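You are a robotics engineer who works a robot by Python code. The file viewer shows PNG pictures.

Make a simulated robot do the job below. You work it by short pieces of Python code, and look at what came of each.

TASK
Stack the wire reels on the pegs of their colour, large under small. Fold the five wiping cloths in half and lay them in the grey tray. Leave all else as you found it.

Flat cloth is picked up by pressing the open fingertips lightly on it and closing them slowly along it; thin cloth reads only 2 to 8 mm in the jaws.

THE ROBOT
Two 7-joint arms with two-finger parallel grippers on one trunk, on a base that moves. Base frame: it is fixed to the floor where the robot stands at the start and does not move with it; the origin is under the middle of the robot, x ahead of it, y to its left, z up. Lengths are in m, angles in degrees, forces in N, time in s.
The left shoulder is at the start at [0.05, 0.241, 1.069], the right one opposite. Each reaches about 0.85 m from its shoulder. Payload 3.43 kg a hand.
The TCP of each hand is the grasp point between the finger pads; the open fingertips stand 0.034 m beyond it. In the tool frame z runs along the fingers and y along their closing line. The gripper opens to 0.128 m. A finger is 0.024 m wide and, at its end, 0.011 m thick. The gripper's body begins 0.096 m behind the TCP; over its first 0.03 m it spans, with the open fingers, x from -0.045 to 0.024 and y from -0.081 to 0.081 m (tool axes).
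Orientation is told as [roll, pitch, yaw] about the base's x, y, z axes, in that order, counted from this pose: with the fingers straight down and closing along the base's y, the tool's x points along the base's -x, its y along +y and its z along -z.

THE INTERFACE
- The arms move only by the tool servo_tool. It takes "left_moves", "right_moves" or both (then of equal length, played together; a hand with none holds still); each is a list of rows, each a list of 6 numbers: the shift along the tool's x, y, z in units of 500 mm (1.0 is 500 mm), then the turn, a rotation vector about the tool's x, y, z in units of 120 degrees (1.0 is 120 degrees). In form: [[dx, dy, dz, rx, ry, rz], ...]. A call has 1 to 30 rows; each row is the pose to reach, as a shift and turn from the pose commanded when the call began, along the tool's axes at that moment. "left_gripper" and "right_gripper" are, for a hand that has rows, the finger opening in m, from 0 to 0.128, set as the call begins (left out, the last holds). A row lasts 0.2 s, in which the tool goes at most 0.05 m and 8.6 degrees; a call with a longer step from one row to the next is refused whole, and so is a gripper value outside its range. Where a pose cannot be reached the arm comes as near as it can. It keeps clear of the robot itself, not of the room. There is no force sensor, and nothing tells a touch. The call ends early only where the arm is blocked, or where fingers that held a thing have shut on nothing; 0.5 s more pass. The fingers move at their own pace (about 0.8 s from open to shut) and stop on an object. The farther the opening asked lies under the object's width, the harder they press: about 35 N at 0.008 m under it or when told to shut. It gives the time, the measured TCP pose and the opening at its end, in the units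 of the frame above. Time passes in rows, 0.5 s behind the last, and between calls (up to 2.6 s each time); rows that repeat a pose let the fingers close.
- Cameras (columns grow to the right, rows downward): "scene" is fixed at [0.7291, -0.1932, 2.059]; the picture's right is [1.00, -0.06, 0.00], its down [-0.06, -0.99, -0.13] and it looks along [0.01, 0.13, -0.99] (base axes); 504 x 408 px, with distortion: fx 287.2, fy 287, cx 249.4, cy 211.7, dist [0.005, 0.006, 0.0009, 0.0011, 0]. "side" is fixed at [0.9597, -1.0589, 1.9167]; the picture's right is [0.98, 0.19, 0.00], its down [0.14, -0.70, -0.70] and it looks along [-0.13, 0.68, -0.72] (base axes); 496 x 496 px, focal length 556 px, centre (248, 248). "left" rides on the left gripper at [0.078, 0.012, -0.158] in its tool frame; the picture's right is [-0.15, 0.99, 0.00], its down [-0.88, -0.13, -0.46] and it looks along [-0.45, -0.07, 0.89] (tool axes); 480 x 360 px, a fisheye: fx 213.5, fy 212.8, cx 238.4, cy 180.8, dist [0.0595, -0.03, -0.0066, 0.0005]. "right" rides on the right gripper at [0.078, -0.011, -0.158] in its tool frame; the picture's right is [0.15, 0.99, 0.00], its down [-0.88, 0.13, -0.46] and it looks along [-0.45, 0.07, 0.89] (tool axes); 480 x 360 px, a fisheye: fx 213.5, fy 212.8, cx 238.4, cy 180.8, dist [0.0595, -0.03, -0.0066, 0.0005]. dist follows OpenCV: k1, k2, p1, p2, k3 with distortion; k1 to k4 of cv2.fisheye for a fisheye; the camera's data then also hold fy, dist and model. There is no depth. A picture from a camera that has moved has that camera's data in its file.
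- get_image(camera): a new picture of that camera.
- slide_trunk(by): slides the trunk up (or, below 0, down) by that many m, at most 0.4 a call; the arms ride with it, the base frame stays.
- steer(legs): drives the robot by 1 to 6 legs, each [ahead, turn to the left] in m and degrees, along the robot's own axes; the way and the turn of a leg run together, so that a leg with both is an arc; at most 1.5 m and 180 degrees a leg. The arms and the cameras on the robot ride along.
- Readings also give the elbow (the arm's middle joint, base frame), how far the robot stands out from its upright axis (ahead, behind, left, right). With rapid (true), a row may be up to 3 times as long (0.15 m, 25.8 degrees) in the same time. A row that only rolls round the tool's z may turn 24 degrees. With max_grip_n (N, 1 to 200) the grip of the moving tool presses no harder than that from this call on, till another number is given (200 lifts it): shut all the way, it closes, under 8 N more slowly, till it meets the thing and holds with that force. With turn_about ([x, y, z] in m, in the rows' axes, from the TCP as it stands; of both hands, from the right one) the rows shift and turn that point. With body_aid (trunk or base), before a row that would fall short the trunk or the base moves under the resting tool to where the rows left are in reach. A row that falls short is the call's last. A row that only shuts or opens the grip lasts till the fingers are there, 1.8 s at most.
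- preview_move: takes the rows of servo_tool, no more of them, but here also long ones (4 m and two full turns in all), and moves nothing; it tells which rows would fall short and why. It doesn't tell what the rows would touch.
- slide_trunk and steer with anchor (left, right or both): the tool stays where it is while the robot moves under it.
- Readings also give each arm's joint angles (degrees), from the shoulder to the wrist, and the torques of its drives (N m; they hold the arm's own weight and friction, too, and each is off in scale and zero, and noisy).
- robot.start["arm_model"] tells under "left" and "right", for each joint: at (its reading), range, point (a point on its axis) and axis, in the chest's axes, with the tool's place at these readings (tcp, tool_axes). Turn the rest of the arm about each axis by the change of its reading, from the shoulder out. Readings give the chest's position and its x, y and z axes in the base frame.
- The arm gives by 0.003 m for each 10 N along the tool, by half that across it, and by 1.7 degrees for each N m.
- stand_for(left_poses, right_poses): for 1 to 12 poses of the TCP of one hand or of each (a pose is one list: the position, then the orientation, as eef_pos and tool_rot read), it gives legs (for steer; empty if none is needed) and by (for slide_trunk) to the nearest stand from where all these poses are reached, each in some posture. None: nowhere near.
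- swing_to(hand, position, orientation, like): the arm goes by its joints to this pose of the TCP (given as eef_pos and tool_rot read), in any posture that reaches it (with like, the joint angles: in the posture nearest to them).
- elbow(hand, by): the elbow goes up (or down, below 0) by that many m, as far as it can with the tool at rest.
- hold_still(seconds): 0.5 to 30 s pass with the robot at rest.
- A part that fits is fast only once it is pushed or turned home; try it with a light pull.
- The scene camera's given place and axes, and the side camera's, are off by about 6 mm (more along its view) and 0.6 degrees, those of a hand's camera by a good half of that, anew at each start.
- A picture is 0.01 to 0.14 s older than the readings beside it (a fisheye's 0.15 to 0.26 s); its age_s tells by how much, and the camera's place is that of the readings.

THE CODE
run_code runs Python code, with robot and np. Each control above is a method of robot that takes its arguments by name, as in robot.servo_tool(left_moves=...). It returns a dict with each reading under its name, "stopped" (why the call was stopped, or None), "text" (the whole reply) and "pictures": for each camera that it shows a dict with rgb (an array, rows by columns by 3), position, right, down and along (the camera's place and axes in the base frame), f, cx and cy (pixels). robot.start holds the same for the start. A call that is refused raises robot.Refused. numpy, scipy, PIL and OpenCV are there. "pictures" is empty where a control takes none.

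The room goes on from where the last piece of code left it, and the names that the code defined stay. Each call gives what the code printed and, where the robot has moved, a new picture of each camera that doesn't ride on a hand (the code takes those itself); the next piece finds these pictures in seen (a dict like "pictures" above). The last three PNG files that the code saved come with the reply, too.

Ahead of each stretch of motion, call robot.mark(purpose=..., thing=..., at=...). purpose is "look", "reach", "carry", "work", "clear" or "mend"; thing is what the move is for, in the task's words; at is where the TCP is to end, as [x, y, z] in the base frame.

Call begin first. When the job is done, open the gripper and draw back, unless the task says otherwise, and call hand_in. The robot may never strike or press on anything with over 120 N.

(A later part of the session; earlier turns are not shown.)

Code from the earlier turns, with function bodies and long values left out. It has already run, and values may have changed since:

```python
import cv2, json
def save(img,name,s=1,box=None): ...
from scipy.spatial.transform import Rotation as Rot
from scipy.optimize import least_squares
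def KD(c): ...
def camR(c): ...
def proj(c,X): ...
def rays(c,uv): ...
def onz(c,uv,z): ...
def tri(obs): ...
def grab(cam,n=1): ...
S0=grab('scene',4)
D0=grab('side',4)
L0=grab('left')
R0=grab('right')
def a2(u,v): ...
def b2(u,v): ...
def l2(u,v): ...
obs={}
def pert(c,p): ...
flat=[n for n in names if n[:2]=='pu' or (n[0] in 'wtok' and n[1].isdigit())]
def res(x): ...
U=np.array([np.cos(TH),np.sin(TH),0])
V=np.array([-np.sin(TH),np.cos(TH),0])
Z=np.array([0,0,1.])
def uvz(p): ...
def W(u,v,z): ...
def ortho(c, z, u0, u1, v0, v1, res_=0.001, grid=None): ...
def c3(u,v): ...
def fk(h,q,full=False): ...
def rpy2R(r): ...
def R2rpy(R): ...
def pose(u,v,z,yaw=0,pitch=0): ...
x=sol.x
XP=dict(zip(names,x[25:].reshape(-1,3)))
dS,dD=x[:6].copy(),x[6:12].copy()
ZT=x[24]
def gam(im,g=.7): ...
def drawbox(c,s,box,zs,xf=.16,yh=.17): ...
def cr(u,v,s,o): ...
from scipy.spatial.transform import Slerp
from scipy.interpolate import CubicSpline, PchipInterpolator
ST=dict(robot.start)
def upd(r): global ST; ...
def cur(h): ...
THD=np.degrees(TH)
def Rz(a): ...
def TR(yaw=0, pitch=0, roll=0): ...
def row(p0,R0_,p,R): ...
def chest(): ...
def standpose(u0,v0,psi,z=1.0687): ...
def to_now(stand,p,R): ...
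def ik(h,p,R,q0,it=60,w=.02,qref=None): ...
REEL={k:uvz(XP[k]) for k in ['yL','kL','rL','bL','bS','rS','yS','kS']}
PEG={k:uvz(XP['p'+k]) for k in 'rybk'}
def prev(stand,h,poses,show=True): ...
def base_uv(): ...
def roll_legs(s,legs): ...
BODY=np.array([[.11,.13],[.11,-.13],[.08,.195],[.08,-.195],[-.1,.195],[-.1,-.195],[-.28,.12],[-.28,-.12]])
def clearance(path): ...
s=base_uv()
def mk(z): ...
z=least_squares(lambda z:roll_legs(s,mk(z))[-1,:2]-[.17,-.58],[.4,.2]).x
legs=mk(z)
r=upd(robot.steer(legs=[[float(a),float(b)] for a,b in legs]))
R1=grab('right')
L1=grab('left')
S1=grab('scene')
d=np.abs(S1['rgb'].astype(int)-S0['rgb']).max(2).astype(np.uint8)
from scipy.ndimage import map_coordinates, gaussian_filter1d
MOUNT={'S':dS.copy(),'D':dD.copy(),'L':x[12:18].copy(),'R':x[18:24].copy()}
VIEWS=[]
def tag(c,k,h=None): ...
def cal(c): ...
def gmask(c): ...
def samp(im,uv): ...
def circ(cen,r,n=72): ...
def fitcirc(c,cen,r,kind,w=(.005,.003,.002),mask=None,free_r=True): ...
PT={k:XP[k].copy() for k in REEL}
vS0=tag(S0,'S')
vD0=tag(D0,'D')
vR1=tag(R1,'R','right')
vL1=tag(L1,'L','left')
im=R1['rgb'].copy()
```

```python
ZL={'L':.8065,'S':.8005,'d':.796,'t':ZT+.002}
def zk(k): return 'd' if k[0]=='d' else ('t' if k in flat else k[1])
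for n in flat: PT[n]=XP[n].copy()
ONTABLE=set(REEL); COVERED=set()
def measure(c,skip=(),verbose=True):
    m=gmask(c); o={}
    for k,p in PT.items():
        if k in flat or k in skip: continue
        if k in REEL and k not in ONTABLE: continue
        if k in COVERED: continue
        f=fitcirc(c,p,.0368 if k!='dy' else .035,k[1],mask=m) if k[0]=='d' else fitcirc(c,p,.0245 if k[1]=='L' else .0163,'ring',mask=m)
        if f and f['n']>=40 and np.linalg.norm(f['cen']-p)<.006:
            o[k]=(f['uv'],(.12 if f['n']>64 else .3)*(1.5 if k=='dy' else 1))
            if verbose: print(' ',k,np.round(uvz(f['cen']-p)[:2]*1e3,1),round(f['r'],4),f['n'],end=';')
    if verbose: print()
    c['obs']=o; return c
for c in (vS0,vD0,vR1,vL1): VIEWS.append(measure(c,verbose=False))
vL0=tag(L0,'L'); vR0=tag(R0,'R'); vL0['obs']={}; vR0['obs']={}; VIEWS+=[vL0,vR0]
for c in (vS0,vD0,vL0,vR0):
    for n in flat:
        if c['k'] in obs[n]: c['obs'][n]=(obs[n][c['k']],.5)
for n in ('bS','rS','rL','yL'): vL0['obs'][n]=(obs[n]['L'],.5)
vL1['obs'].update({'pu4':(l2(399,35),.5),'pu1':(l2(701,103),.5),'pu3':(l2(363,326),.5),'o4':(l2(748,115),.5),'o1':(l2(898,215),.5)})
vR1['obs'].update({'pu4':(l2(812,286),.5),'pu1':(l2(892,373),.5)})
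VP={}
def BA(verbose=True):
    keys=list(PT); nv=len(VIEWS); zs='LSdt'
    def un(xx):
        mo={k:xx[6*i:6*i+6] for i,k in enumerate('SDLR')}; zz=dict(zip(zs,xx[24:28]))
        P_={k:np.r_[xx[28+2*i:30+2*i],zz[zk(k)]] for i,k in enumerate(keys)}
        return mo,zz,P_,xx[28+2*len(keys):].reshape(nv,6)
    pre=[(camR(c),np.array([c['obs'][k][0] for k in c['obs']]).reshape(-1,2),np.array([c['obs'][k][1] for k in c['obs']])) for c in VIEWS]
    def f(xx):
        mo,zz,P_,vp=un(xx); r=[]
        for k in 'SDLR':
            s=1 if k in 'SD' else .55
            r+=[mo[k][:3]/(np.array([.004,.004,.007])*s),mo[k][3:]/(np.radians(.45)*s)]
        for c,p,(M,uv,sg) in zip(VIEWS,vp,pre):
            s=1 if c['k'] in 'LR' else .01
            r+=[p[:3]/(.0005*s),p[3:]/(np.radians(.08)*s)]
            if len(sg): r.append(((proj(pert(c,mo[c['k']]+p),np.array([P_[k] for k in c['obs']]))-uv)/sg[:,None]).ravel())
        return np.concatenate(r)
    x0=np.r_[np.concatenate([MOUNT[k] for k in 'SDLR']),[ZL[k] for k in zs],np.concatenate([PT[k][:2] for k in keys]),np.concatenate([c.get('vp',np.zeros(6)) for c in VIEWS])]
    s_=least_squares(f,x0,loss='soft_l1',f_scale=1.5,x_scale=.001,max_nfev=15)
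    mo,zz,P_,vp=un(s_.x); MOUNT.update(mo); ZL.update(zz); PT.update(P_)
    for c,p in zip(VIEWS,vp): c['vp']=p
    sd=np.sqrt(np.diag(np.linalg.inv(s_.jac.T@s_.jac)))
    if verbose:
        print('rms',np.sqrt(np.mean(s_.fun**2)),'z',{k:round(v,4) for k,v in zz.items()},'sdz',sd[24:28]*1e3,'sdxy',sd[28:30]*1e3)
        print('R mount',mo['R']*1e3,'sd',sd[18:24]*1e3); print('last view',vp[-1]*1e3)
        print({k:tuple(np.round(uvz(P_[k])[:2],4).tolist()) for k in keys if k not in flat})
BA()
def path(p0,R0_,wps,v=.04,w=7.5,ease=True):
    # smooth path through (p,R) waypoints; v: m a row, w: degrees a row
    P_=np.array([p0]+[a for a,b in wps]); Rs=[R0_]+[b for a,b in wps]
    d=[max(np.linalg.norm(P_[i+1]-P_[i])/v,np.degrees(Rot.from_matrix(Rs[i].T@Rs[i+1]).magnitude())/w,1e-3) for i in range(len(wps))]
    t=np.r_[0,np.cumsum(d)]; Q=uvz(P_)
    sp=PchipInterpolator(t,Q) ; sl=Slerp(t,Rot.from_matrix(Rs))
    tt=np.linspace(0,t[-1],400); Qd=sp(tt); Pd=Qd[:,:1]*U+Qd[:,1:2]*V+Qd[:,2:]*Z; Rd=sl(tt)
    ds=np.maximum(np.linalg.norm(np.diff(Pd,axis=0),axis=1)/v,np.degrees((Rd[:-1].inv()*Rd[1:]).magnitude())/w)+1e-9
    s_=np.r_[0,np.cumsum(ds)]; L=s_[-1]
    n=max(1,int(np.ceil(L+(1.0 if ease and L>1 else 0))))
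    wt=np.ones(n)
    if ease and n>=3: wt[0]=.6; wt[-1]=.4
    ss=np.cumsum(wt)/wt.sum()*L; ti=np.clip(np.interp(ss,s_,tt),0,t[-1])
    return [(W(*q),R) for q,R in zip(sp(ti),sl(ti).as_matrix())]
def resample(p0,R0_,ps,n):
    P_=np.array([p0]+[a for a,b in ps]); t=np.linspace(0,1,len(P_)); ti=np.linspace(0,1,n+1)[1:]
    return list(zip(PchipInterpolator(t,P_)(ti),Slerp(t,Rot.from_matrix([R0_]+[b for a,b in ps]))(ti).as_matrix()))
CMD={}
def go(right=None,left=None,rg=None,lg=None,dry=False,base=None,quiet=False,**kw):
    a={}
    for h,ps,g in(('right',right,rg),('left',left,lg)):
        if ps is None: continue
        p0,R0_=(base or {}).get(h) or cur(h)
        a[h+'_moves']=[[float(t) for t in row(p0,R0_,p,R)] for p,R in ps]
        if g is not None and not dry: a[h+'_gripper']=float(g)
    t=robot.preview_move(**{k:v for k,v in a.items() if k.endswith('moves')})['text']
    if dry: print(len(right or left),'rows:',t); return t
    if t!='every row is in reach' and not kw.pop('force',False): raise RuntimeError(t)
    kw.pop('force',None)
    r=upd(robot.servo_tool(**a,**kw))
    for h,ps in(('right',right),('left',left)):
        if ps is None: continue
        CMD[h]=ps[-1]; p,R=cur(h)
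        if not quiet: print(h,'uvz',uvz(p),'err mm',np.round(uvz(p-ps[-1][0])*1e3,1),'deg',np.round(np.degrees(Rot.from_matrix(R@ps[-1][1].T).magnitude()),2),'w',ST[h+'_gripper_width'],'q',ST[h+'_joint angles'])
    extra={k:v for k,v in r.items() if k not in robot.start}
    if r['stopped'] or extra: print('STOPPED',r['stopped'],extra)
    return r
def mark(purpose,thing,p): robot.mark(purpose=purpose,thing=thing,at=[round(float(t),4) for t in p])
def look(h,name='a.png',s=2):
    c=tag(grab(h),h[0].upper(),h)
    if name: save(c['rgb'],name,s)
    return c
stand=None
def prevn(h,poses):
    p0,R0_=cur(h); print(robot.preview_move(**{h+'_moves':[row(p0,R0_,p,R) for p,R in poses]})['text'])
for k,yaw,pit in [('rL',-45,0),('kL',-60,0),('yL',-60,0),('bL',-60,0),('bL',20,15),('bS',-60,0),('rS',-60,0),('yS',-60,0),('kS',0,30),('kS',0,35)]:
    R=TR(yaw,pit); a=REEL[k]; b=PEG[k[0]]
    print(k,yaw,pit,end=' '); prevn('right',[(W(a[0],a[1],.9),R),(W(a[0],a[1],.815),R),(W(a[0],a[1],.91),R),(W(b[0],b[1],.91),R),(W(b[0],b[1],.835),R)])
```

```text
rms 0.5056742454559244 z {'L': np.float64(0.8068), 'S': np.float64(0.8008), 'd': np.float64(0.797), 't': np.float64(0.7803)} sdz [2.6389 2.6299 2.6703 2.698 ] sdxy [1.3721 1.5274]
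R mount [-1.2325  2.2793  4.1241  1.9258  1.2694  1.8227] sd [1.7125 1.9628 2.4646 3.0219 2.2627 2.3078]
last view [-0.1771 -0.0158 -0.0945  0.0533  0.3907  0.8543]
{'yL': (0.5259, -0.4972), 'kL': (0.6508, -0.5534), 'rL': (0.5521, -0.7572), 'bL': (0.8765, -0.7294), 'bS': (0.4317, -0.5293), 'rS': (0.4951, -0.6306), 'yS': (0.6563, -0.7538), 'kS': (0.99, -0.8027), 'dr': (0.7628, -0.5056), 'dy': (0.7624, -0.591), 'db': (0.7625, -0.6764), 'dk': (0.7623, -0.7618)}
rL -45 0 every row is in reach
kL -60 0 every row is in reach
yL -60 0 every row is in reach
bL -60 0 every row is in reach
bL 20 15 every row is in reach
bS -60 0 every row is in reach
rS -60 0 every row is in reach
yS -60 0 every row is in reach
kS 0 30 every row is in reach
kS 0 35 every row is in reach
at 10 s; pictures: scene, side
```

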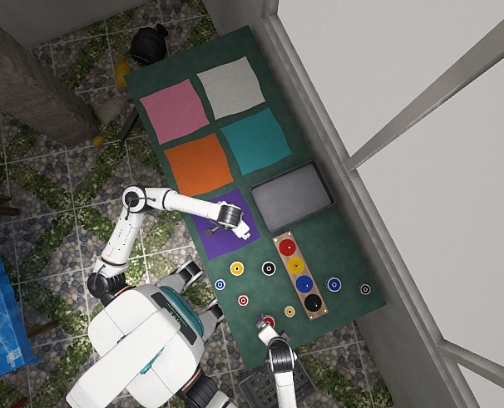

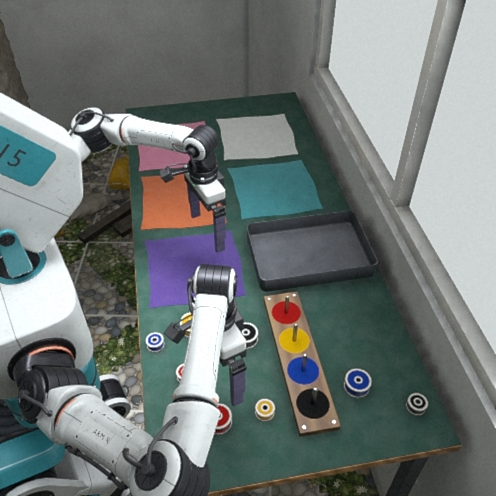

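```python
def at(k,z,du=0,dv=0): return np.r_[PT[k][:2],z]+du*U+dv*V
Rg=TR(-50)
pr_=path(*cur('right'),[(at('rL',.862),Rg)])
pl,Rl=cur('left'); pl_=resample(pl,Rl,path(pl,Rl,[(pl+.11*V-.04*U,Rl)]),len(pr_))
mark('reach','large red wire reel',at('rL',.816))
go(right=pr_,left=pl_,rg=.082)
c=look('right'); VIEWS.append(measure(c)); c2=look('left','b.png'); VIEWS.append(measure(c2)); BA()
```

```text
right uvz [ 0.5523 -0.757   0.8619] err mm [ 0.2  0.2 -0.1] deg 0.39 w 0.0818 q [128.1, 70.2, -125.2, 133.1, -80.2, 82.7, -53.2]
left uvz [ 0.5572 -0.2183  0.9739] err mm [-0.2  0.3 -0.3] deg 0.0 w 0.128 q [107.4, 41.2, -89.7, 87.7, -77.2, 102.2, -132.1]
STOPPED None {"left joints allow a turn about the tool's z of": [40.0, -310.0], "right joints allow a turn about the tool's z of": [220.0, -120.0]}
  kL [3.1 1.1] 0.0244 72;  rL [0.6 4. ] 0.0247 72;  rS [3.  4.5] 0.0167 72;  dr [ 2.6 -1.5] 0.0364 66;  dy [ 1.4 -0.6] 0.0344 60;  db [0.2 0.5] 0.0365 42;
  yL [0.8 0.4] 0.0244 72;  kL [0.8 0.3] 0.0241 71;  bL [ 1.6 -0.1] 0.0225 40;  bS [0.7 0.1] 0.0164 72;  rS [ 0.9 -0.3] 0.0164 71;  yS [ 1.3 -0.8] 0.0159 50;  dr [0.9 0.4] 0.0367 47;  dy [1.1 0.5] 0.0341 40;  db [1.3 0.2] 0.0365 56;  dk [ 1.2 -0.1] 0.0363 53;
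rms 0.6975473514876069 z {'L': np.float64(0.8065), 'S': np.float64(0.8006), 'd': np.float64(0.7966), 't': np.float64(0.7806)} sdz [2.6034 2.6015 2.6331 2.6364] sdxy [0.9167 0.8555]
R mount [-3.9162  4.299   5.2597  2.9881 -4.419   6.0842] sd [0.9983 1.5443 2.2831 2.472  1.9215 2.8796]
last view [-0.2228 -0.1208 -0.0317 -0.1455  0.2298 -0.6071]
{'yL': (0.5276, -0.4965), 'kL': (0.6526, -0.5528), 'rL': (0.554, -0.7567), 'bL': (0.8784, -0.7288), 'bS': (0.4334, -0.5287), 'rS': (0.4969, -0.6301), 'yS': (0.6582, -0.7532), 'kS': (0.9919, -0.8021), 'dr': (0.7647, -0.5051), 'dy': (0.7643, -0.5904), 'db': (0.7644, -0.6757), 'dk': (0.7642, -0.7612)}
at 13 s; pictures: scene, side, a.png, b.png
```

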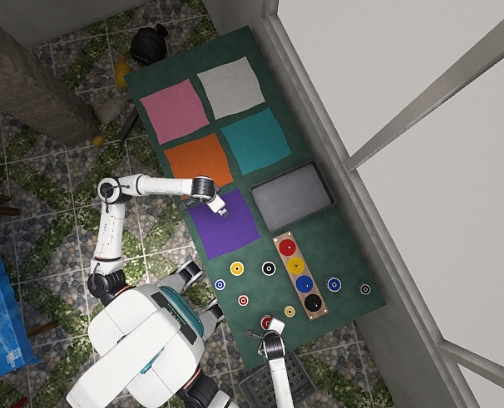

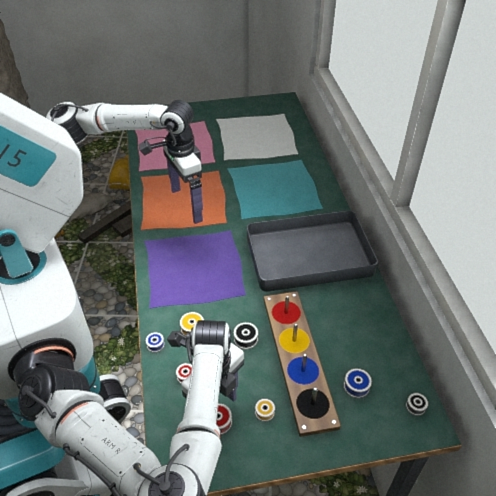

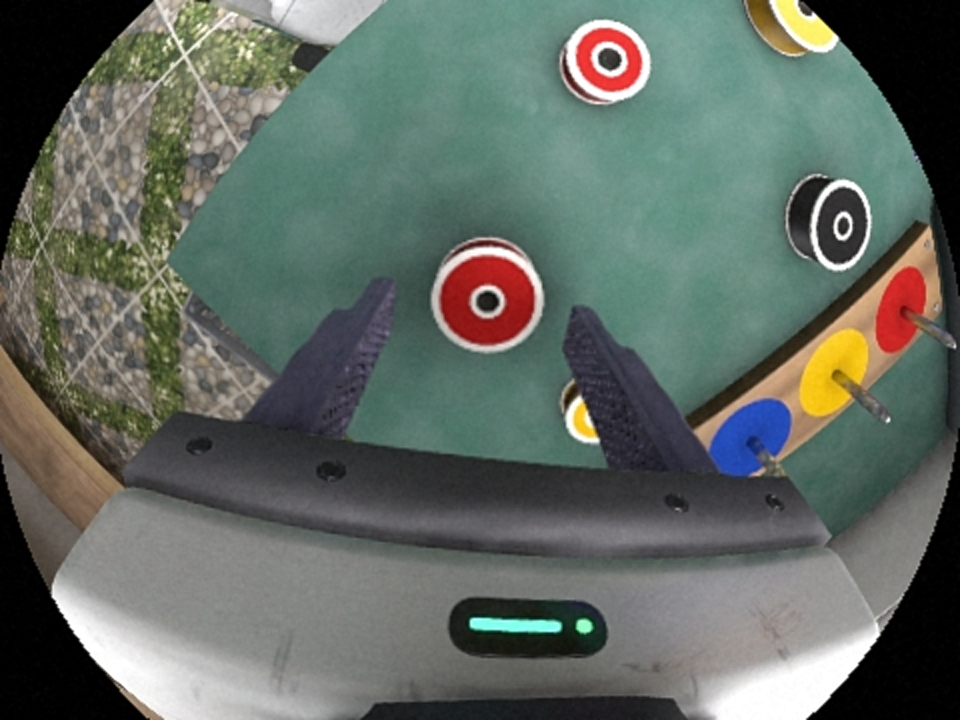

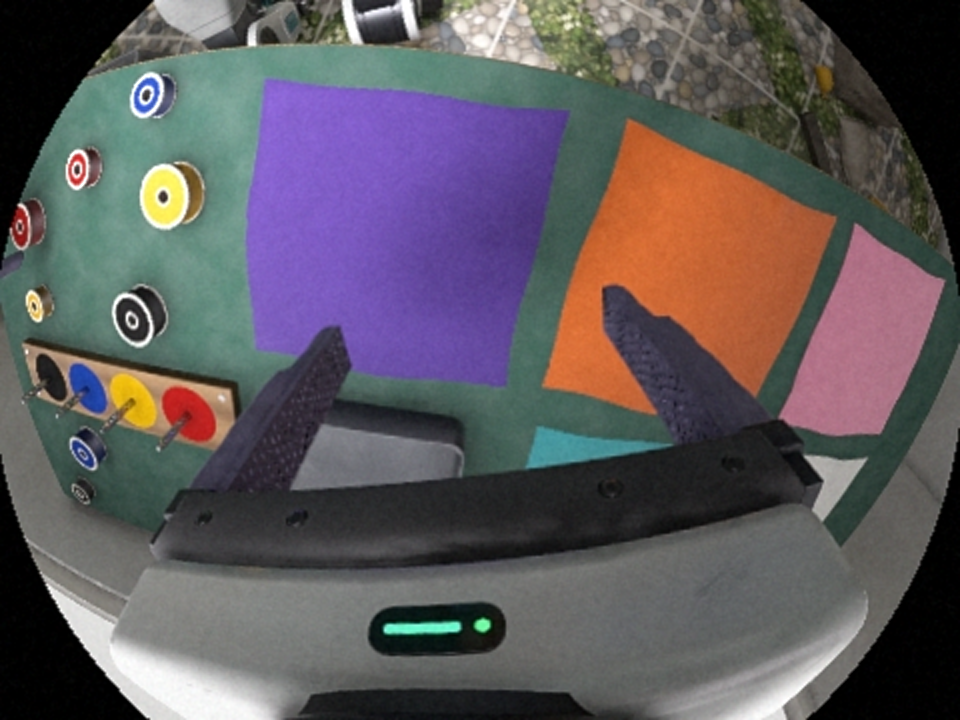

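```python
IGN=lambda k: 'allow a turn' in k
def tipview(c,s=14,hw=24,xs=.007):
    p,R=c['tcp']; cc=cal(c); g=c['gw']/2; out=[]; org=[]
    for sg in(-1,1):
        q=proj(cc,p+R@[0,sg*(g+.004),.028])[0].round().astype(int); o=q-hw; org.append(o)
        im=cv2.resize(gam(c['rgb'],.6)[o[1]:o[1]+2*hw,o[0]:o[0]+2*hw],None,fx=s,fy=s,interpolation=cv2.INTER_CUBIC)
        for pt in([xs,sg*g,.034],[-xs,sg*g,.034],[xs,sg*(g+.011),.034],[.012,sg*g,0],[-.012,sg*g,0]):
            u=(proj(cc,p+R@pt)[0]-o+.5)*s-.5; cv2.circle(im,tuple(u.round().astype(int)),3,(255,255,0),-1)
        out.append(im)
    print(org); return np.hstack(out)
save(tipview(vR1),'a.png'); save(tipview(c),'b.png'); save(tipview(c2),'c.png')
```

```text
[array([145, 126]), array([287, 146])]
[array([170, 129]), array([265, 143])]
[array([143, 151]), array([281, 132])]
at 13 s; pictures: a.png, b.png, c.png
```

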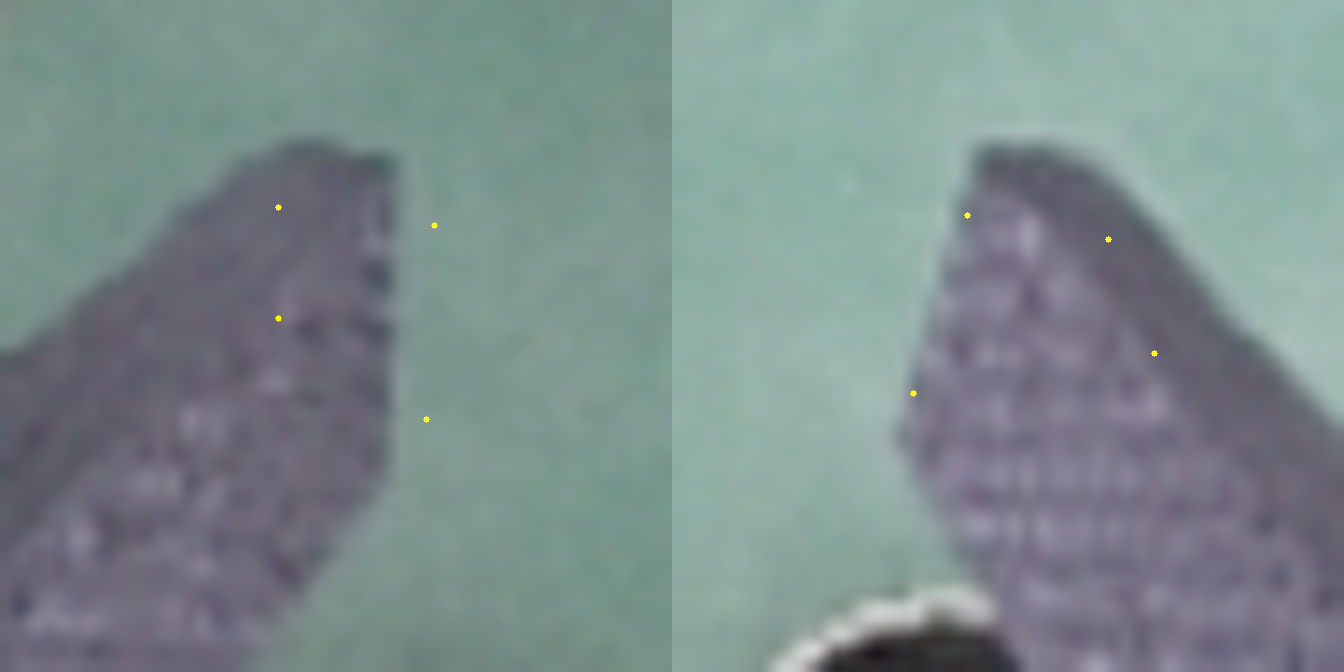

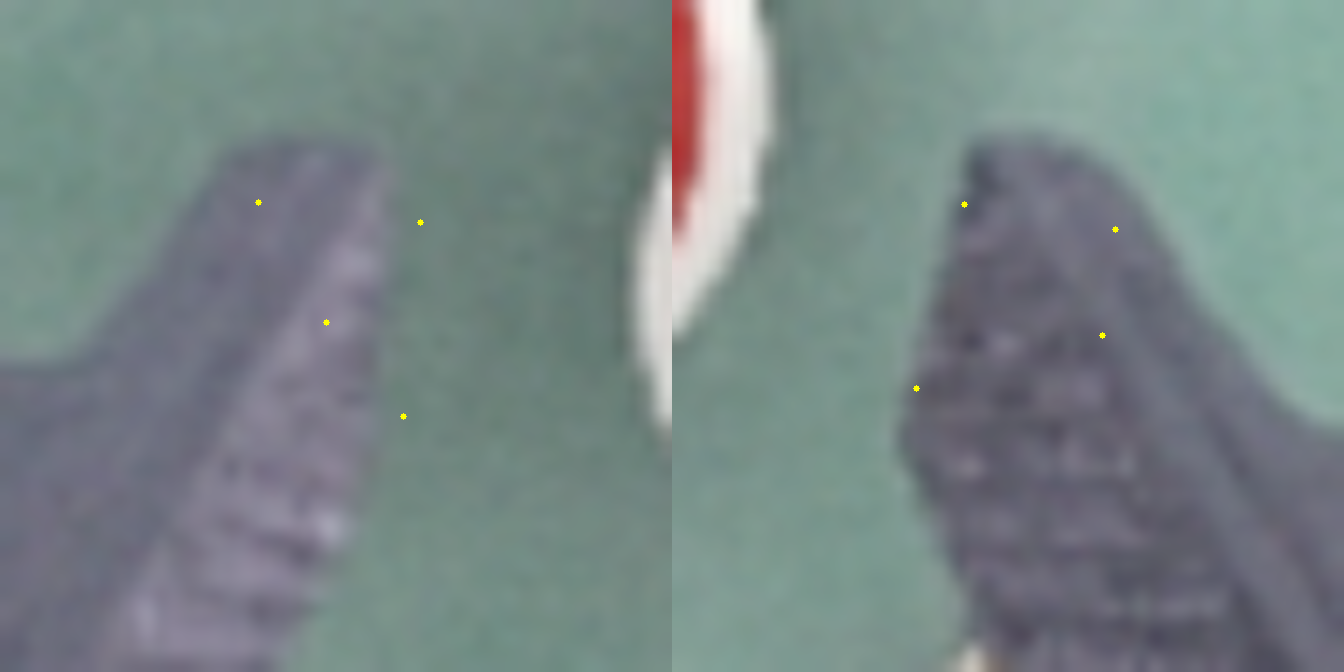

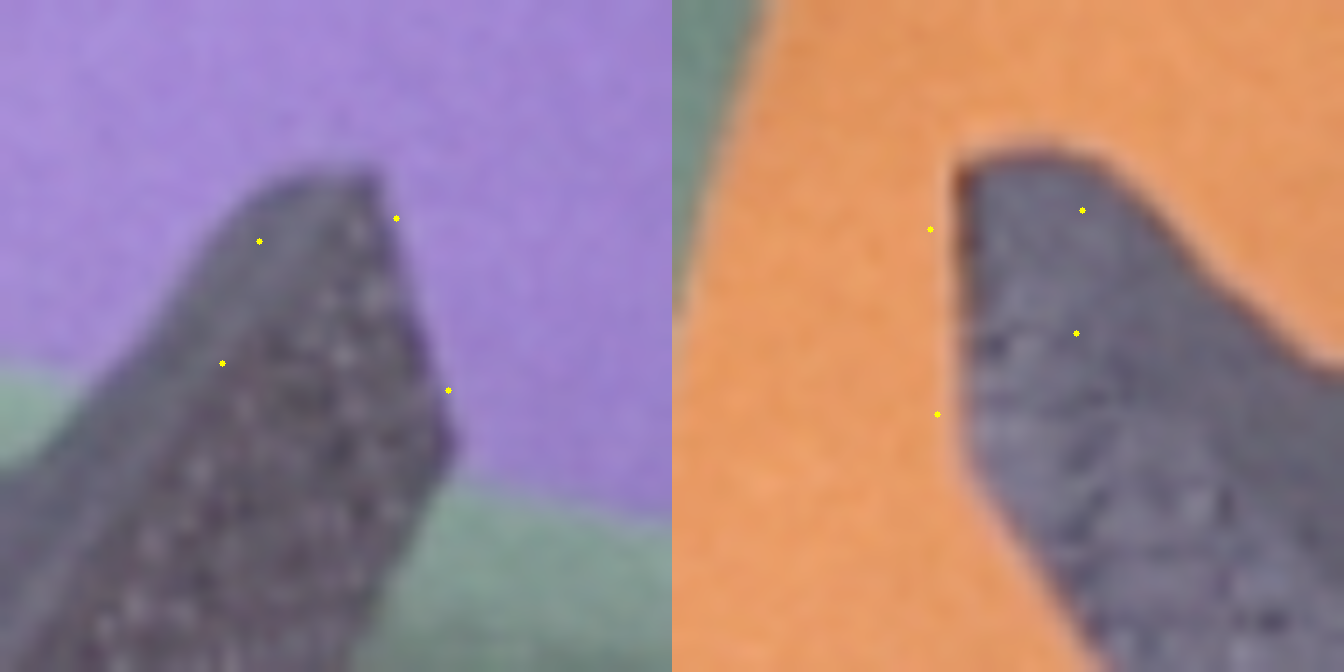

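```python
TIP=[]
def addtips(c,org,pp):
    p,R=c['tcp']; cc=dict(c); cc['position']=R.T@(c['position']-p); cc['right'],cc['down'],cc['along']=camR(c)@R
    for (sg,o),pr in zip(((-1,org[0]),(1,org[1])),pp):
        for sx,q in zip((1,-1),pr): TIP.append((cc,sx,sg,c['gw']/2,cr(*q,14,o)))
addtips(vR1,[(145,126),(287,146)],[[(398,153),(388,480)],[(304,146),(221,437)]])
addtips(c,[(170,129),(265,143)],[[(392,150),(374,480)],[(296,140),(223,445)]])
addtips(c2,[(143,151),(281,132)],[[(380,166),(462,455)],[(281,160),(290,465)]])
FP=np.array([.0115,0])
def BA(verbose=True):
    global FP
    keys=list(PT); nv=len(VIEWS); zs='LSdt'
    def un(xx):
        mo={k:xx[6*i:6*i+6] for i,k in enumerate('SDLR')}; zz=dict(zip(zs,xx[24:28]))
        P_={k:np.r_[xx[28+2*i:30+2*i],zz[zk(k)]] for i,k in enumerate(keys)}
        return mo,zz,P_,xx[28+2*len(keys):-2].reshape(nv,6),xx[-2:]
    pre=[(np.array([c['obs'][k][0] for k in c['obs']]).reshape(-1,2),np.array([c['obs'][k][1] for k in c['obs']])) for c in VIEWS]
    def f(xx):
        mo,zz,P_,vp,fp=un(xx); r=[(fp-[.012,0])/.001]
        for k in 'SDLR':
            s=1 if k in 'SD' else .55
            r+=[mo[k][:3]/(np.array([.005,.005,.008])*s),mo[k][3:]/(np.radians(.5)*s)]
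        for cc,sx,sg,g,uv in TIP: r.append((proj(pert(cc,mo[cc['k']]),[sx*fp[0],sg*(g+fp[1]),.034])[0]-uv)/.35)
        for c,p,(uv,sg) in zip(VIEWS,vp,pre):
            s=1 if c['k'] in 'LR' else .01
            r+=[p[:3]/(.0006*s),p[3:]/(np.radians(.08)*s)]
            if len(sg): r.append(((proj(pert(c,mo[c['k']]+p),np.array([P_[k] for k in c['obs']]))-uv)/sg[:,None]).ravel())
        return np.concatenate(r)
    x0=np.r_[np.concatenate([MOUNT[k] for k in 'SDLR']),[ZL[k] for k in zs],np.concatenate([PT[k][:2] for k in keys]),np.concatenate([c.get('vp',np.zeros(6)) for c in VIEWS]),FP]
    s_=least_squares(f,x0,loss='soft_l1',f_scale=1.5,x_scale=.001,max_nfev=12)
    mo,zz,P_,vp,FP=un(s_.x); MOUNT.update(mo); ZL.update(zz); PT.update(P_)
    for c,p in zip(VIEWS,vp): c['vp']=p
    sd=np.sqrt(np.diag(np.linalg.inv(s_.jac.T@s_.jac)))
    if verbose:
        print('rms %.2f'%np.sqrt(np.mean(s_.fun**2)),'z',{k:round(float(v),4) for k,v in zz.items()},'sdz',sd[24]*1e3,'sdxy',sd[28:30]*1e3,'fp',FP*1e3)
        print('R mount',mo['R']*1e3,'sd',sd[18:24]*1e3); print('last view',vp[-1]*1e3)
        print({k:tuple(np.round(uvz(P_[k])[:2],4).tolist()) for k in keys if k not in flat})
BA(); print(MOUNT['L']*1e3)
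for v_ in VIEWS: print(v_['k'],v_['vp']*1e3)
# flange heights from the side view
for k in('rL','bL','kS','yS'):
    im=cv2.resize(D0['rgb'],None,fx=1,fy=1)
out=[]
for k,rr in(('kL',.0298),('rS',.021),('yL',.0298)):
    cc=pert(c,MOUNT['R']+c['vp']) if k!='yL' else pert(c2,MOUNT['L']+c2['vp']); src=c if k!='yL' else c2
    o=proj(cc,PT[k]-[0,0,.012])[0].round().astype(int)-32; o=np.maximum(o,0)
    im=cv2.resize(gam(src['rgb'])[o[1]:o[1]+64,o[0]:o[0]+64],None,fx=8,fy=8,interpolation=cv2.INTER_CUBIC)
    for z,col in((PT[k][2],(255,0,255)),(ZL['t']-.002,(0,255,255))):
        for u in (proj(cc,circ(np.r_[PT[k][:2],z],rr,48))-o+.5)*8-.5: cv2.circle(im,tuple(u.round().astype(int)),1,col,-1)
    out.append(im)
save(np.hstack(out),'a.png')
```

```text
rms 0.72 z {'L': 0.8044, 'S': 0.7984, 'd': 0.7945, 't': 0.7785} sdz 1.431751989227872 sdxy [0.6297 0.498 ] fp [11.5206  0.1412]
R mount [-2.3633  4.2634  8.1032  2.9412 -3.5903  3.3965] sd [0.4354 0.5287 1.4555 2.4274 1.9419 1.6888]
last view [-0.2072  0.0362 -0.0158  0.1083  0.0601 -0.1277]
{'yL': (0.5289, -0.4963), 'kL': (0.6537, -0.5526), 'rL': (0.5551, -0.7559), 'bL': (0.879, -0.7285), 'bS': (0.4349, -0.5283), 'rS': (0.4983, -0.6295), 'yS': (0.6591, -0.7526), 'kS': (0.9923, -0.8017), 'dr': (0.7657, -0.505), 'dy': (0.7652, -0.5901), 'db': (0.7653, -0.6754), 'dk': (0.765, -0.7607)}
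[ 3.0568 -0.1976  2.3478  1.9752  0.5193 -4.0125]
S [ 0.  0. -0. -0. -0.  0.]
D [ 0.  0.  0. -0. -0. -0.]
R [ 0.0167 -0.3019  0.6011 -0.8008  2.034  -2.9297]
L [0.9655 0.2343 0.0364 0.081  0.3009 0.2504]
L [ 0.3501  0.3464  0.1513  0.7433 -1.4213  0.56  ]
R [-0.2753  0.031   0.0719  0.1808  1.1054  0.6118]
R [-0.8678 -0.006  -0.8663  0.3352 -3.6653 11.1045]
L [-0.2072  0.0362 -0.0158  0.1083  0.0601 -0.1277]
at 13 s; pictures: a.png
```

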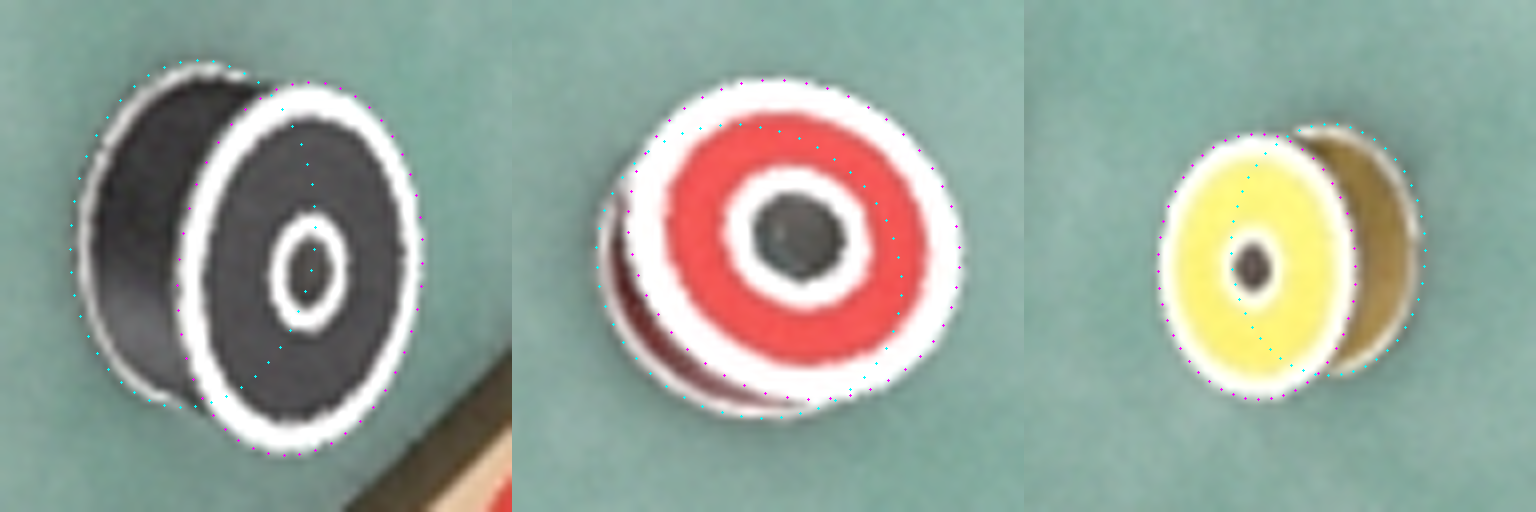

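```python
for v_ in (vR1,c):
    p,R=v_['tcp']; print(R.T@(v_['position']-p), (camR(v_)@R).ravel(), v_['age_s'])
r=robot.get_image(camera='right'); print(r['text']); print(ST['right_eef_pos'],ST['right_tool_rot'],R2rpy(Rg))
c3_=tag(r['pictures']['right'],'R','right'); print(c3_['position']-c['position'],c3_['right']-c['right']); measure(c3_); measure(dict(c));
```

```text
[ 0.0775 -0.012  -0.1573] [ 0.1454  0.9894 -0.0019 -0.8813  0.1286 -0.4548 -0.4497  0.0678  0.8906] 0.21
[ 0.0774 -0.0114 -0.1571] [ 0.1458  0.9893  0.0008 -0.881   0.1302 -0.4548 -0.4501  0.0656  0.8906] 0.216
taken
[0.7889, -0.5057, 0.8619] [-0.2, 0.1, -29.1] [  0.       0.     -28.7747]
[0. 0. 0.] [0. 0. 0.]
  kL [ 2.6 -1.4] 0.0245 72;  rL [0.3 0.2] 0.0247 72;  rS [2.1 0.5] 0.0167 72;  dr [ 3.  -2.8] 0.0367 64;  dy [ 1.8 -2.7] 0.0346 57;
  kL [ 2.6 -1.4] 0.0245 72;  rL [0.3 0.2] 0.0247 72;  rS [2.1 0.5] 0.0167 72;  dr [ 3.  -2.8] 0.0367 65;  dy [ 1.8 -2.8] 0.0346 61;
at 13 s; pictures: none, as the robot has not moved
```

```python
CAMT={'R':np.array([.0775,-.0115,-.1573]),'L':np.array([.0784,.012,-.158])}
def viewcam(c,mo,p):
    cc=pert(c,mo)
    if c['k'] in 'SD': return cc
    if 'tcp' in c: t,R=c['tcp']
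    else: h={'L':'left','R':'right'}[c['k']]; t,R=np.array(robot.start[h+'_eef_pos']),rpy2R(robot.start[h+'_tool_rot'])
    dR=Rot.from_rotvec(R@p[3:]).as_matrix()
    cc['position']=t+p[:3]+dR@(cc['position']-t); cc['right'],cc['down'],cc['along']=np.array([cc['right'],cc['down'],cc['along']])@dR.T
    return cc
SGV=np.r_[[.0006]*3,np.radians([.12,.12,.4])]
def BA(verbose=True):
    global FP
    keys=list(PT); nv=len(VIEWS); zs='LSdt'
    def un(xx):
        mo={k:xx[6*i:6*i+6] for i,k in enumerate('SDLR')}; zz=dict(zip(zs,xx[24:28]))
        P_={k:np.r_[xx[28+2*i:30+2*i],zz[zk(k)]] for i,k in enumerate(keys)}
        return mo,zz,P_,xx[28+2*len(keys):-2].reshape(nv,6),xx[-2:]
    pre=[(np.array([c['obs'][k][0] for k in c['obs']]).reshape(-1,2),np.array([c['obs'][k][1] for k in c['obs']])) for c in VIEWS]
    def f(xx):
        mo,zz,P_,vp,fp=un(xx); r=[(fp-[.012,0])/.001]
        for k in 'SDLR':
            s=1 if k in 'SD' else .55
            r+=[mo[k][:3]/(np.array([.005,.005,.008])*s),mo[k][3:]/(np.radians(.5)*s)]
        for cc,sx,sg,g,uv in TIP: r.append((proj(pert(cc,mo[cc['k']]),[sx*fp[0],sg*(g+fp[1]),.034])[0]-uv)/.4)
        for c,p,(uv,sg) in zip(VIEWS,vp,pre):
            r.append(p/SGV)
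            if len(sg): r.append(((proj(viewcam(c,mo[c['k']],p),np.array([P_[k] for k in c['obs']]))-uv)/sg[:,None]).ravel())
        return np.concatenate(r)
    x0=np.r_[np.concatenate([MOUNT[k] for k in 'SDLR']),[ZL[k] for k in zs],np.concatenate([PT[k][:2] for k in keys]),np.concatenate([c.get('vp',np.zeros(6)) for c in VIEWS]),FP]
    s_=least_squares(f,x0,loss='soft_l1',f_scale=1.5,x_scale=.001,max_nfev=12)
    mo,zz,P_,vp,FP=un(s_.x); MOUNT.update(mo); ZL.update(zz); PT.update(P_)
    for c,p in zip(VIEWS,vp): c['vp']=p
    sd=np.sqrt(np.diag(np.linalg.inv(s_.jac.T@s_.jac)))
    if verbose:
        print('rms %.2f'%np.sqrt(np.mean(s_.fun**2)),'z',{k:round(float(v),4) for k,v in zz.items()},'sdz %.2f'%(sd[24]*1e3),'fp',FP*1e3)
        print('R mount',mo['R']*1e3); print('last view',vp[-1]*1e3)
        print({k:tuple(np.round(uvz(P_[k])[:2],4).tolist()) for k in keys if k not in flat})
for v_ in VIEWS: v_['vp']=np.zeros(6)
BA()
for v_ in VIEWS: print(v_['k'],v_['vp']*1e3)
_go=go
def go(right=None,left=None,rg=None,lg=None,dry=False,base=None,quiet=False,force=False,**kw):
    a={}
    for h,ps,g in(('right',right,rg),('left',left,lg)):
        if ps is None: continue
        p0,R0_=(base or {}).get(h) or cur(h)
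        a[h+'_moves']=[[float(t) for t in row(p0,R0_,p,R)] for p,R in ps]
        if g is not None and not dry: a[h+'_gripper']=float(g)
    t=robot.preview_move(**{k:v for k,v in a.items() if k.endswith('moves')})['text']
    if dry: print(len(right or left),'rows:',t); return t
    if not t.startswith('every row is in reach') and not force: raise RuntimeError(t)
    r=upd(robot.servo_tool(**a,**kw))
    for h,ps in(('right',right),('left',left)):
        if ps is None: continue
        CMD[h]=ps[-1]; p,R=cur(h)
        if not quiet: print(h,'uvz',uvz(p),'err mm',np.round(uvz(p-ps[-1][0])*1e3,1),'deg',np.round(np.degrees(Rot.from_matrix(R@ps[-1][1].T).as_rotvec()),1),'w',ST[h+'_gripper_width'],'q',ST[h+'_joint angles'])
    extra={k:v for k,v in r.items() if k not in robot.start and not IGN(k)}
    if r['stopped'] or extra: print('STOPPED',r['stopped'],extra)
    return r
def stay(h,n=1): return [cur(h)]*n
cR=VIEWS[-2]
tgt=at('rL',.8145)-np.r_[cR['vp'][:2],0]
go(right=path(*cur('right'),[(tgt,Rg)],v=.025))
go(right=stay('right'),rg=0,max_grip_n=18)
c=look('right')
```

```text
rms 0.54 z {'L': 0.8044, 'S': 0.7984, 'd': 0.7946, 't': 0.7784} sdz 1.43 fp [11.5337  0.1897]
R mount [-2.1561  4.2762  7.8465  2.943  -2.8173  5.3857]
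last view [ 0.1782 -0.2175  0.0791  0.0963 -0.0841  0.285 ]
{'yL': (0.5289, -0.4963), 'kL': (0.6536, -0.5526), 'rL': (0.5549, -0.7559), 'bL': (0.8789, -0.7286), 'bS': (0.4349, -0.5283), 'rS': (0.4982, -0.6296), 'yS': (0.659, -0.7527), 'kS': (0.9923, -0.8018), 'dr': (0.7655, -0.5049), 'dy': (0.7651, -0.5902), 'db': (0.7652, -0.6755), 'dk': (0.7649, -0.7608)}
S [-0.  0.  0. -0. -0. -0.]
D [-0.  0. -0.  0.  0.  0.]
R [-0.1873 -0.1614 -0.7295  0.6241  0.8097  6.2673]
L [-0.2179  0.9185 -0.0081  0.8532  0.2815  0.2155]
L [ 0.5155  0.3766 -0.0006 -0.8667 -0.7737 -1.5417]
R [ 0.2201 -0.2646  0.0114  0.9942 -0.5633  0.6663]
R [ -0.2148  -0.3623   0.6313  -0.2695  -0.3734 -11.5497]
L [ 0.1782 -0.2175  0.0791  0.0963 -0.0841  0.285 ]
right uvz [ 0.5555 -0.7555  0.8146] err mm [0.3 0.2 0.1] deg [ 0.1 -0.4  0.3] w 0.0818 q [117.4, 70.2, -124.1, 133.1, -89.4, 77.9, -52.0]
right uvz [ 0.5554 -0.7556  0.8146] err mm [-0.1 -0.2  0. ] deg [0. 0. 0.] w 0.0568 q [117.4, 70.3, -124.2, 133.2, -89.4, 77.9, -52.0]
at 16 s; pictures: scene, side, a.png
```

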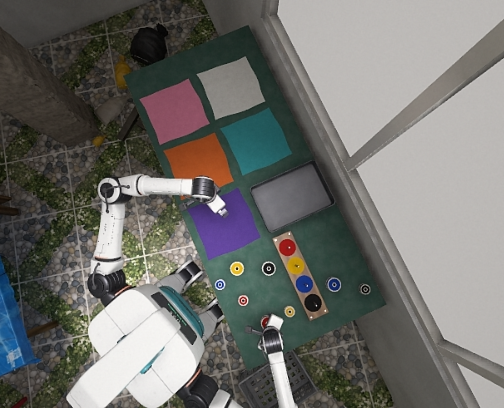

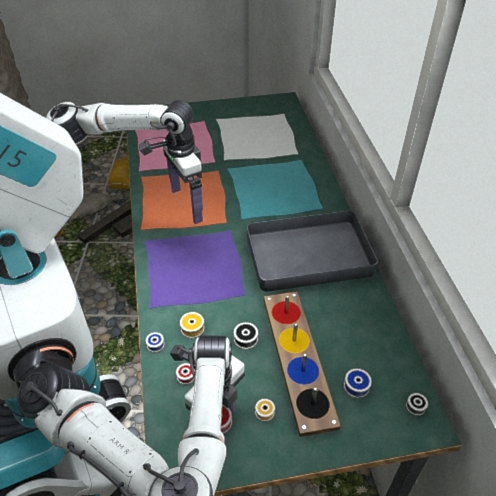

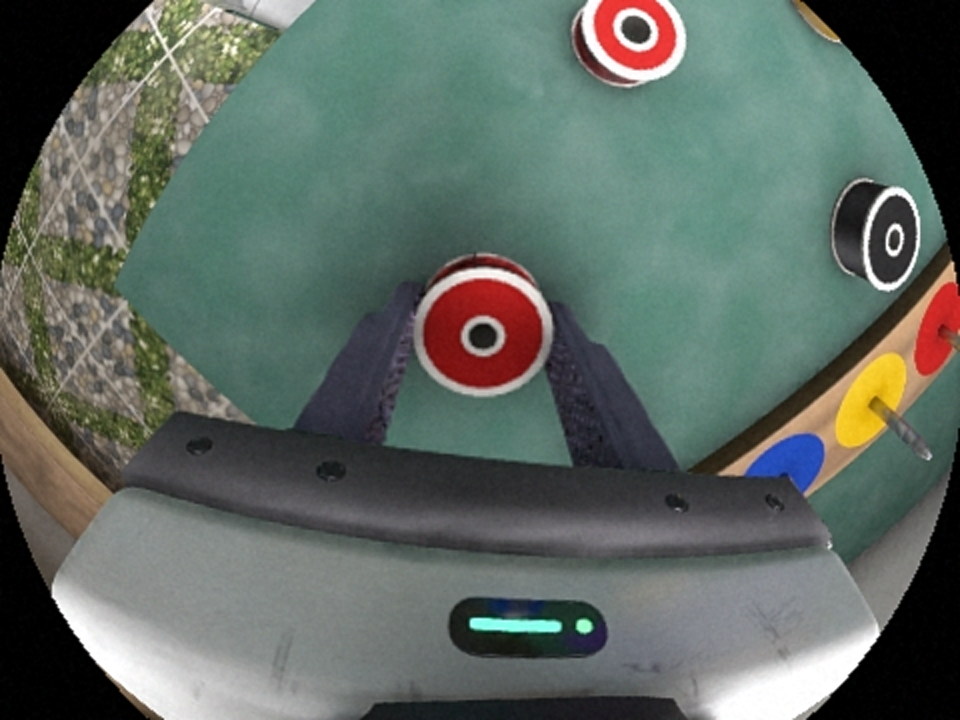

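```python
def held(c,k,zoff):
    # centre of the held reel's top, in the tool frame; zoff: its height under the TCP
    p,R=c['tcp']; f=fitcirc(c,p-[0,0,zoff],.0247 if k[1]=='L' else .0166,'ring',mask=np.zeros(c['rgb'].shape[:2],np.uint8))
    o=R.T@(f['cen']-p); print('held',k,'tool offset mm',np.round(o*1e3,2),'r',round(f['r'],5),f['n'],round(f['rms'],5)); return o
ONTABLE.discard('rL')
zo=cur('right')[0][2]-ZL['L']; o=held(c,'rL',zo)
VIEWS.append(measure(c))
def pegview(c,k,s=9,hw=32,zt=.856):
    cc=viewcam(c,MOUNT[c['k']],c.get('vp',np.zeros(6))); b=PT['d'+k]
    o=np.maximum(proj(cc,b+[0,0,.03])[0].round().astype(int)-hw,0); o=np.minimum(o,[480-2*hw,360-2*hw])
    im=cv2.resize(gam(c['rgb'])[o[1]:o[1]+2*hw,o[0]:o[0]+2*hw],None,fx=s,fy=s,interpolation=cv2.INTER_CUBIC)
    for P_ in (circ(b,.004,12),circ(np.r_[b[:2],zt-.008],.004,12),np.r_[b[:2],zt][None]):
        for u in (proj(cc,P_)-o+.5)*s-.5: cv2.circle(im,tuple(u.round().astype(int)),1,(255,0,255),-1)
    return im
hp=at('dr',.905)
p0,_=cur('right')
mark('carry','large red wire reel',at('dr',.8335))
go(right=path(p0,Rg,[(p0+[0,0,.05]+.08*(hp-p0)*[1,1,0],Rg),(np.r_[(.4*p0+.6*hp)[:2],.917],Rg),(hp,Rg)]))
cg=c; c=look('right'); o=held(c,'rL',zo); VIEWS.append(measure(c,skip=['dr'])); BA()
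save(np.hstack([pegview(cg,'y'),pegview(cR,'y')]),'b.png'); save(np.hstack([pegview(cR,'r'),pegview(c,'y')]),'c.png')
```

```text
held rL tool offset mm [-0.42  0.48 10.2 ] r 0.02496 72 0.00012
  kL [0.3 1.9] 0.0248 72;  rS [0.1 0.7] 0.0168 52;  dr [0.2 2.6] 0.0369 45;
right uvz [ 0.7651 -0.5045  0.9048] err mm [-0.5  0.4 -0.2] deg [0.2 0.1 0.3] w 0.0568 q [105.2, 9.1, -109.3, 47.8, -67.5, 87.9, -76.4]
held rL tool offset mm [-0.47  0.28 10.2 ] r 0.02492 72 0.00011
  yL [ 1.1 -2. ] 0.0247 42;  kL [ 1.3 -1.5] 0.0247 72;  rS [ 1.7 -2.4] 0.0166 72;  yS [ 2.3 -2.3] 0.0166 49;
rms 0.51 z {'L': 0.8047, 'S': 0.7987, 'd': 0.7949, 't': 0.7786} sdz 1.28 fp [11.5203  0.1742]
R mount [-1.894   4.4598  7.9605  2.0407 -1.1119  2.1583]
last view [-0.9952  0.3087 -0.1064 -0.0914  1.4512  1.7144]
{'yL': (0.5291, -0.4963), 'kL': (0.6539, -0.5525), 'rL': (0.5554, -0.7559), 'bL': (0.8792, -0.7282), 'bS': (0.4352, -0.5284), 'rS': (0.4985, -0.6296), 'yS': (0.6594, -0.7526), 'kS': (0.9926, -0.8013), 'dr': (0.7657, -0.5048), 'dy': (0.7654, -0.59), 'db': (0.7655, -0.6752), 'dk': (0.7653, -0.7605)}
at 18 s; pictures: scene, side, a.png, b.png, c.png
```

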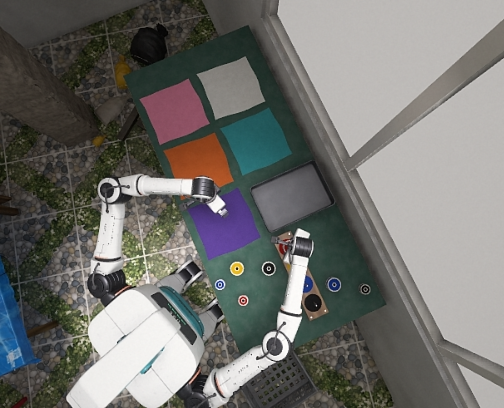

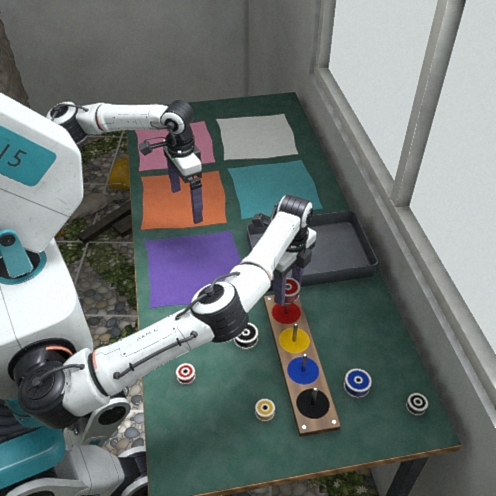

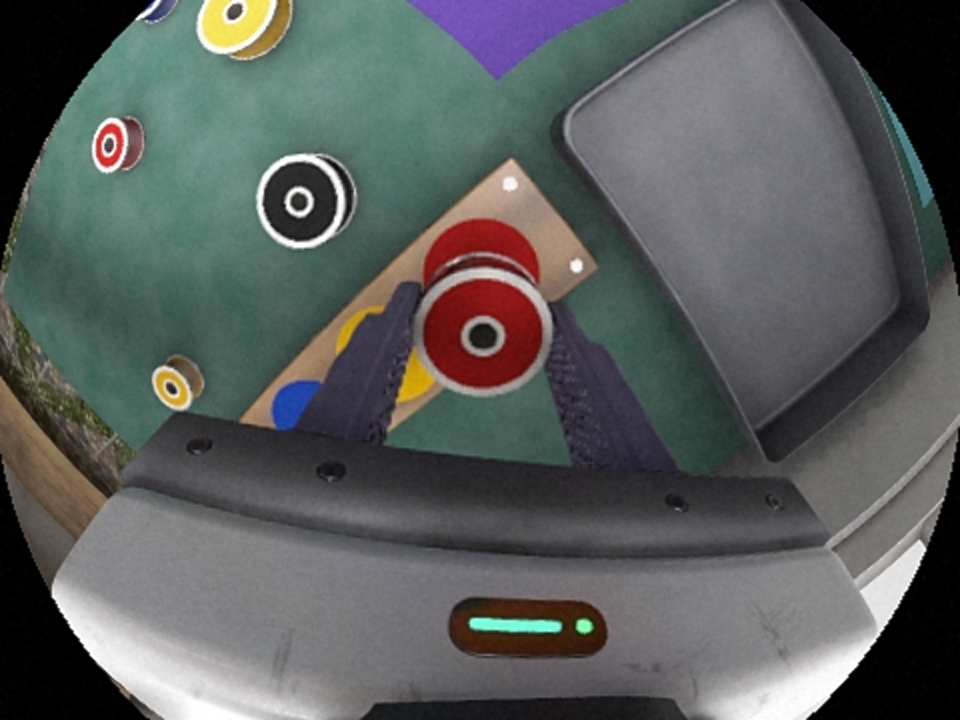

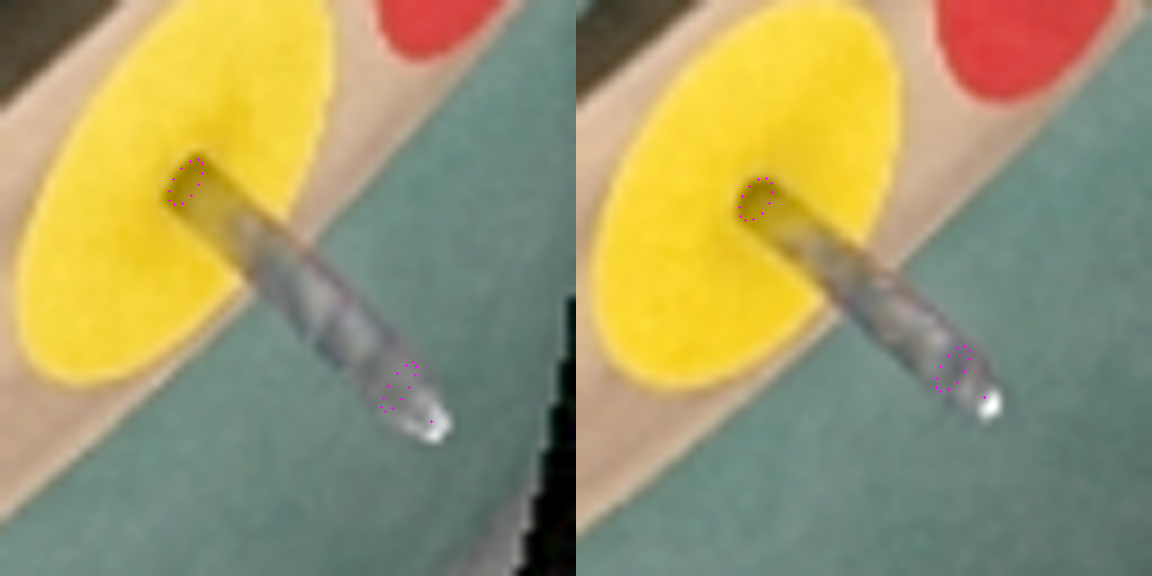

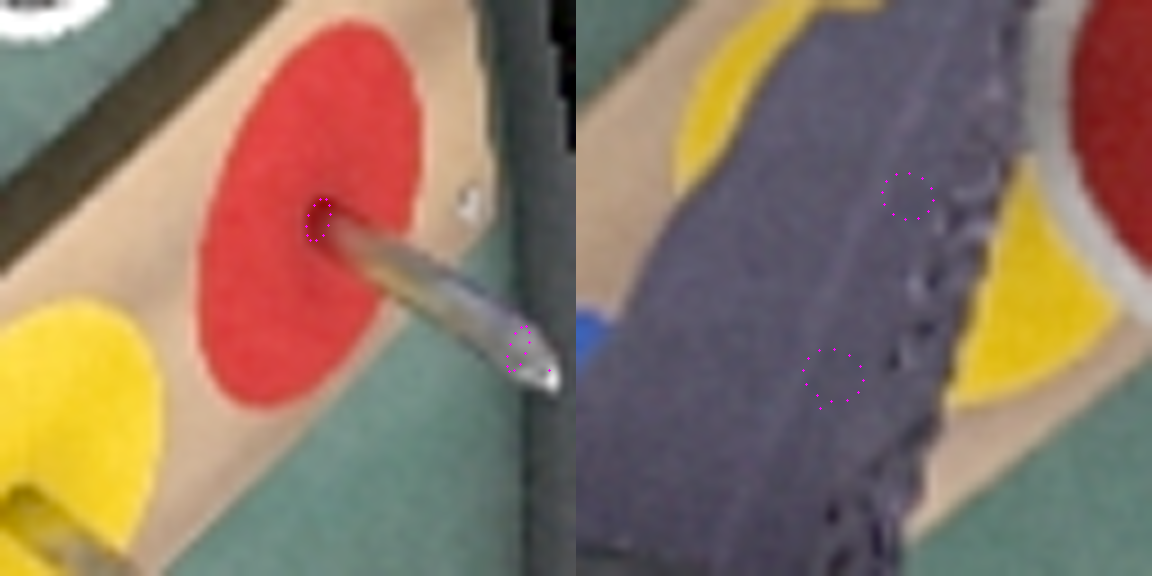

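```python
HL,HS=.027,.021
def heldmask(c,k,o):
    m=gmask(c); p,R=c['tcp']; cen=p+R@o; rr=(.0305 if k[1]=='L' else .022); h=HL if k[1]=='L' else HS
    P_=np.r_[circ(cen,rr),circ(cen-[0,0,h],rr)]
    cv2.fillConvexPoly(m,cv2.convexHull(proj(cal(c),P_).astype(np.int32)),1); return m
def aim(c,k,o):
    # where the TCP has to be (told frame) for the hole to stand over the peg
    p,R=c['tcp']; cc=viewcam(c,MOUNT['R'],c['vp'])
    pegtold=PT['d'+k[0]].copy(); pegtold[2]=.85
    pegtold=onz(cal(c),proj(cc,pegtold),.85)[0]
    f=fitcirc(c,PT['d'+k[0]],.0369 if k[0]!='y' else .0347,k[0],mask=heldmask(c,k,o),free_r=False,w=(.004,.003,.002))
    print('peg by all views',uvz(pegtold)[:2],'by its disc',None if f is None else (uvz(f['cen'])[:2],f['n']),'hole now',uvz(p+R@o)[:2])
    return pegtold[:2]-(R@o)[:2]
xy=aim(c,'rL',o)
p0,R0_=cur('right')
ps=[(np.r_[xy,z],Rg) for z in (.900,.893,.885,.872,.856,.842,.8345,.833)]
go(right=ps)
c=look('right'); held(c,'rL',zo)
```

```text
peg by all views [ 0.7666 -0.5055] by its disc (array([ 0.7672, -0.5056]), 36) hole now [ 0.7656 -0.5046]
right uvz [ 0.766  -0.5057  0.8334] err mm [-0.1 -0.3  0.4] deg [-0.3  0.1 -0.2] w 0.0568 q [98.8, 9.4, -111.0, 49.3, -70.5, 81.5, -75.0]
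held rL tool offset mm [-0.4   0.44 10.19] r 0.0249 72 0.00012
at 20 s; pictures: scene, side, a.png
```

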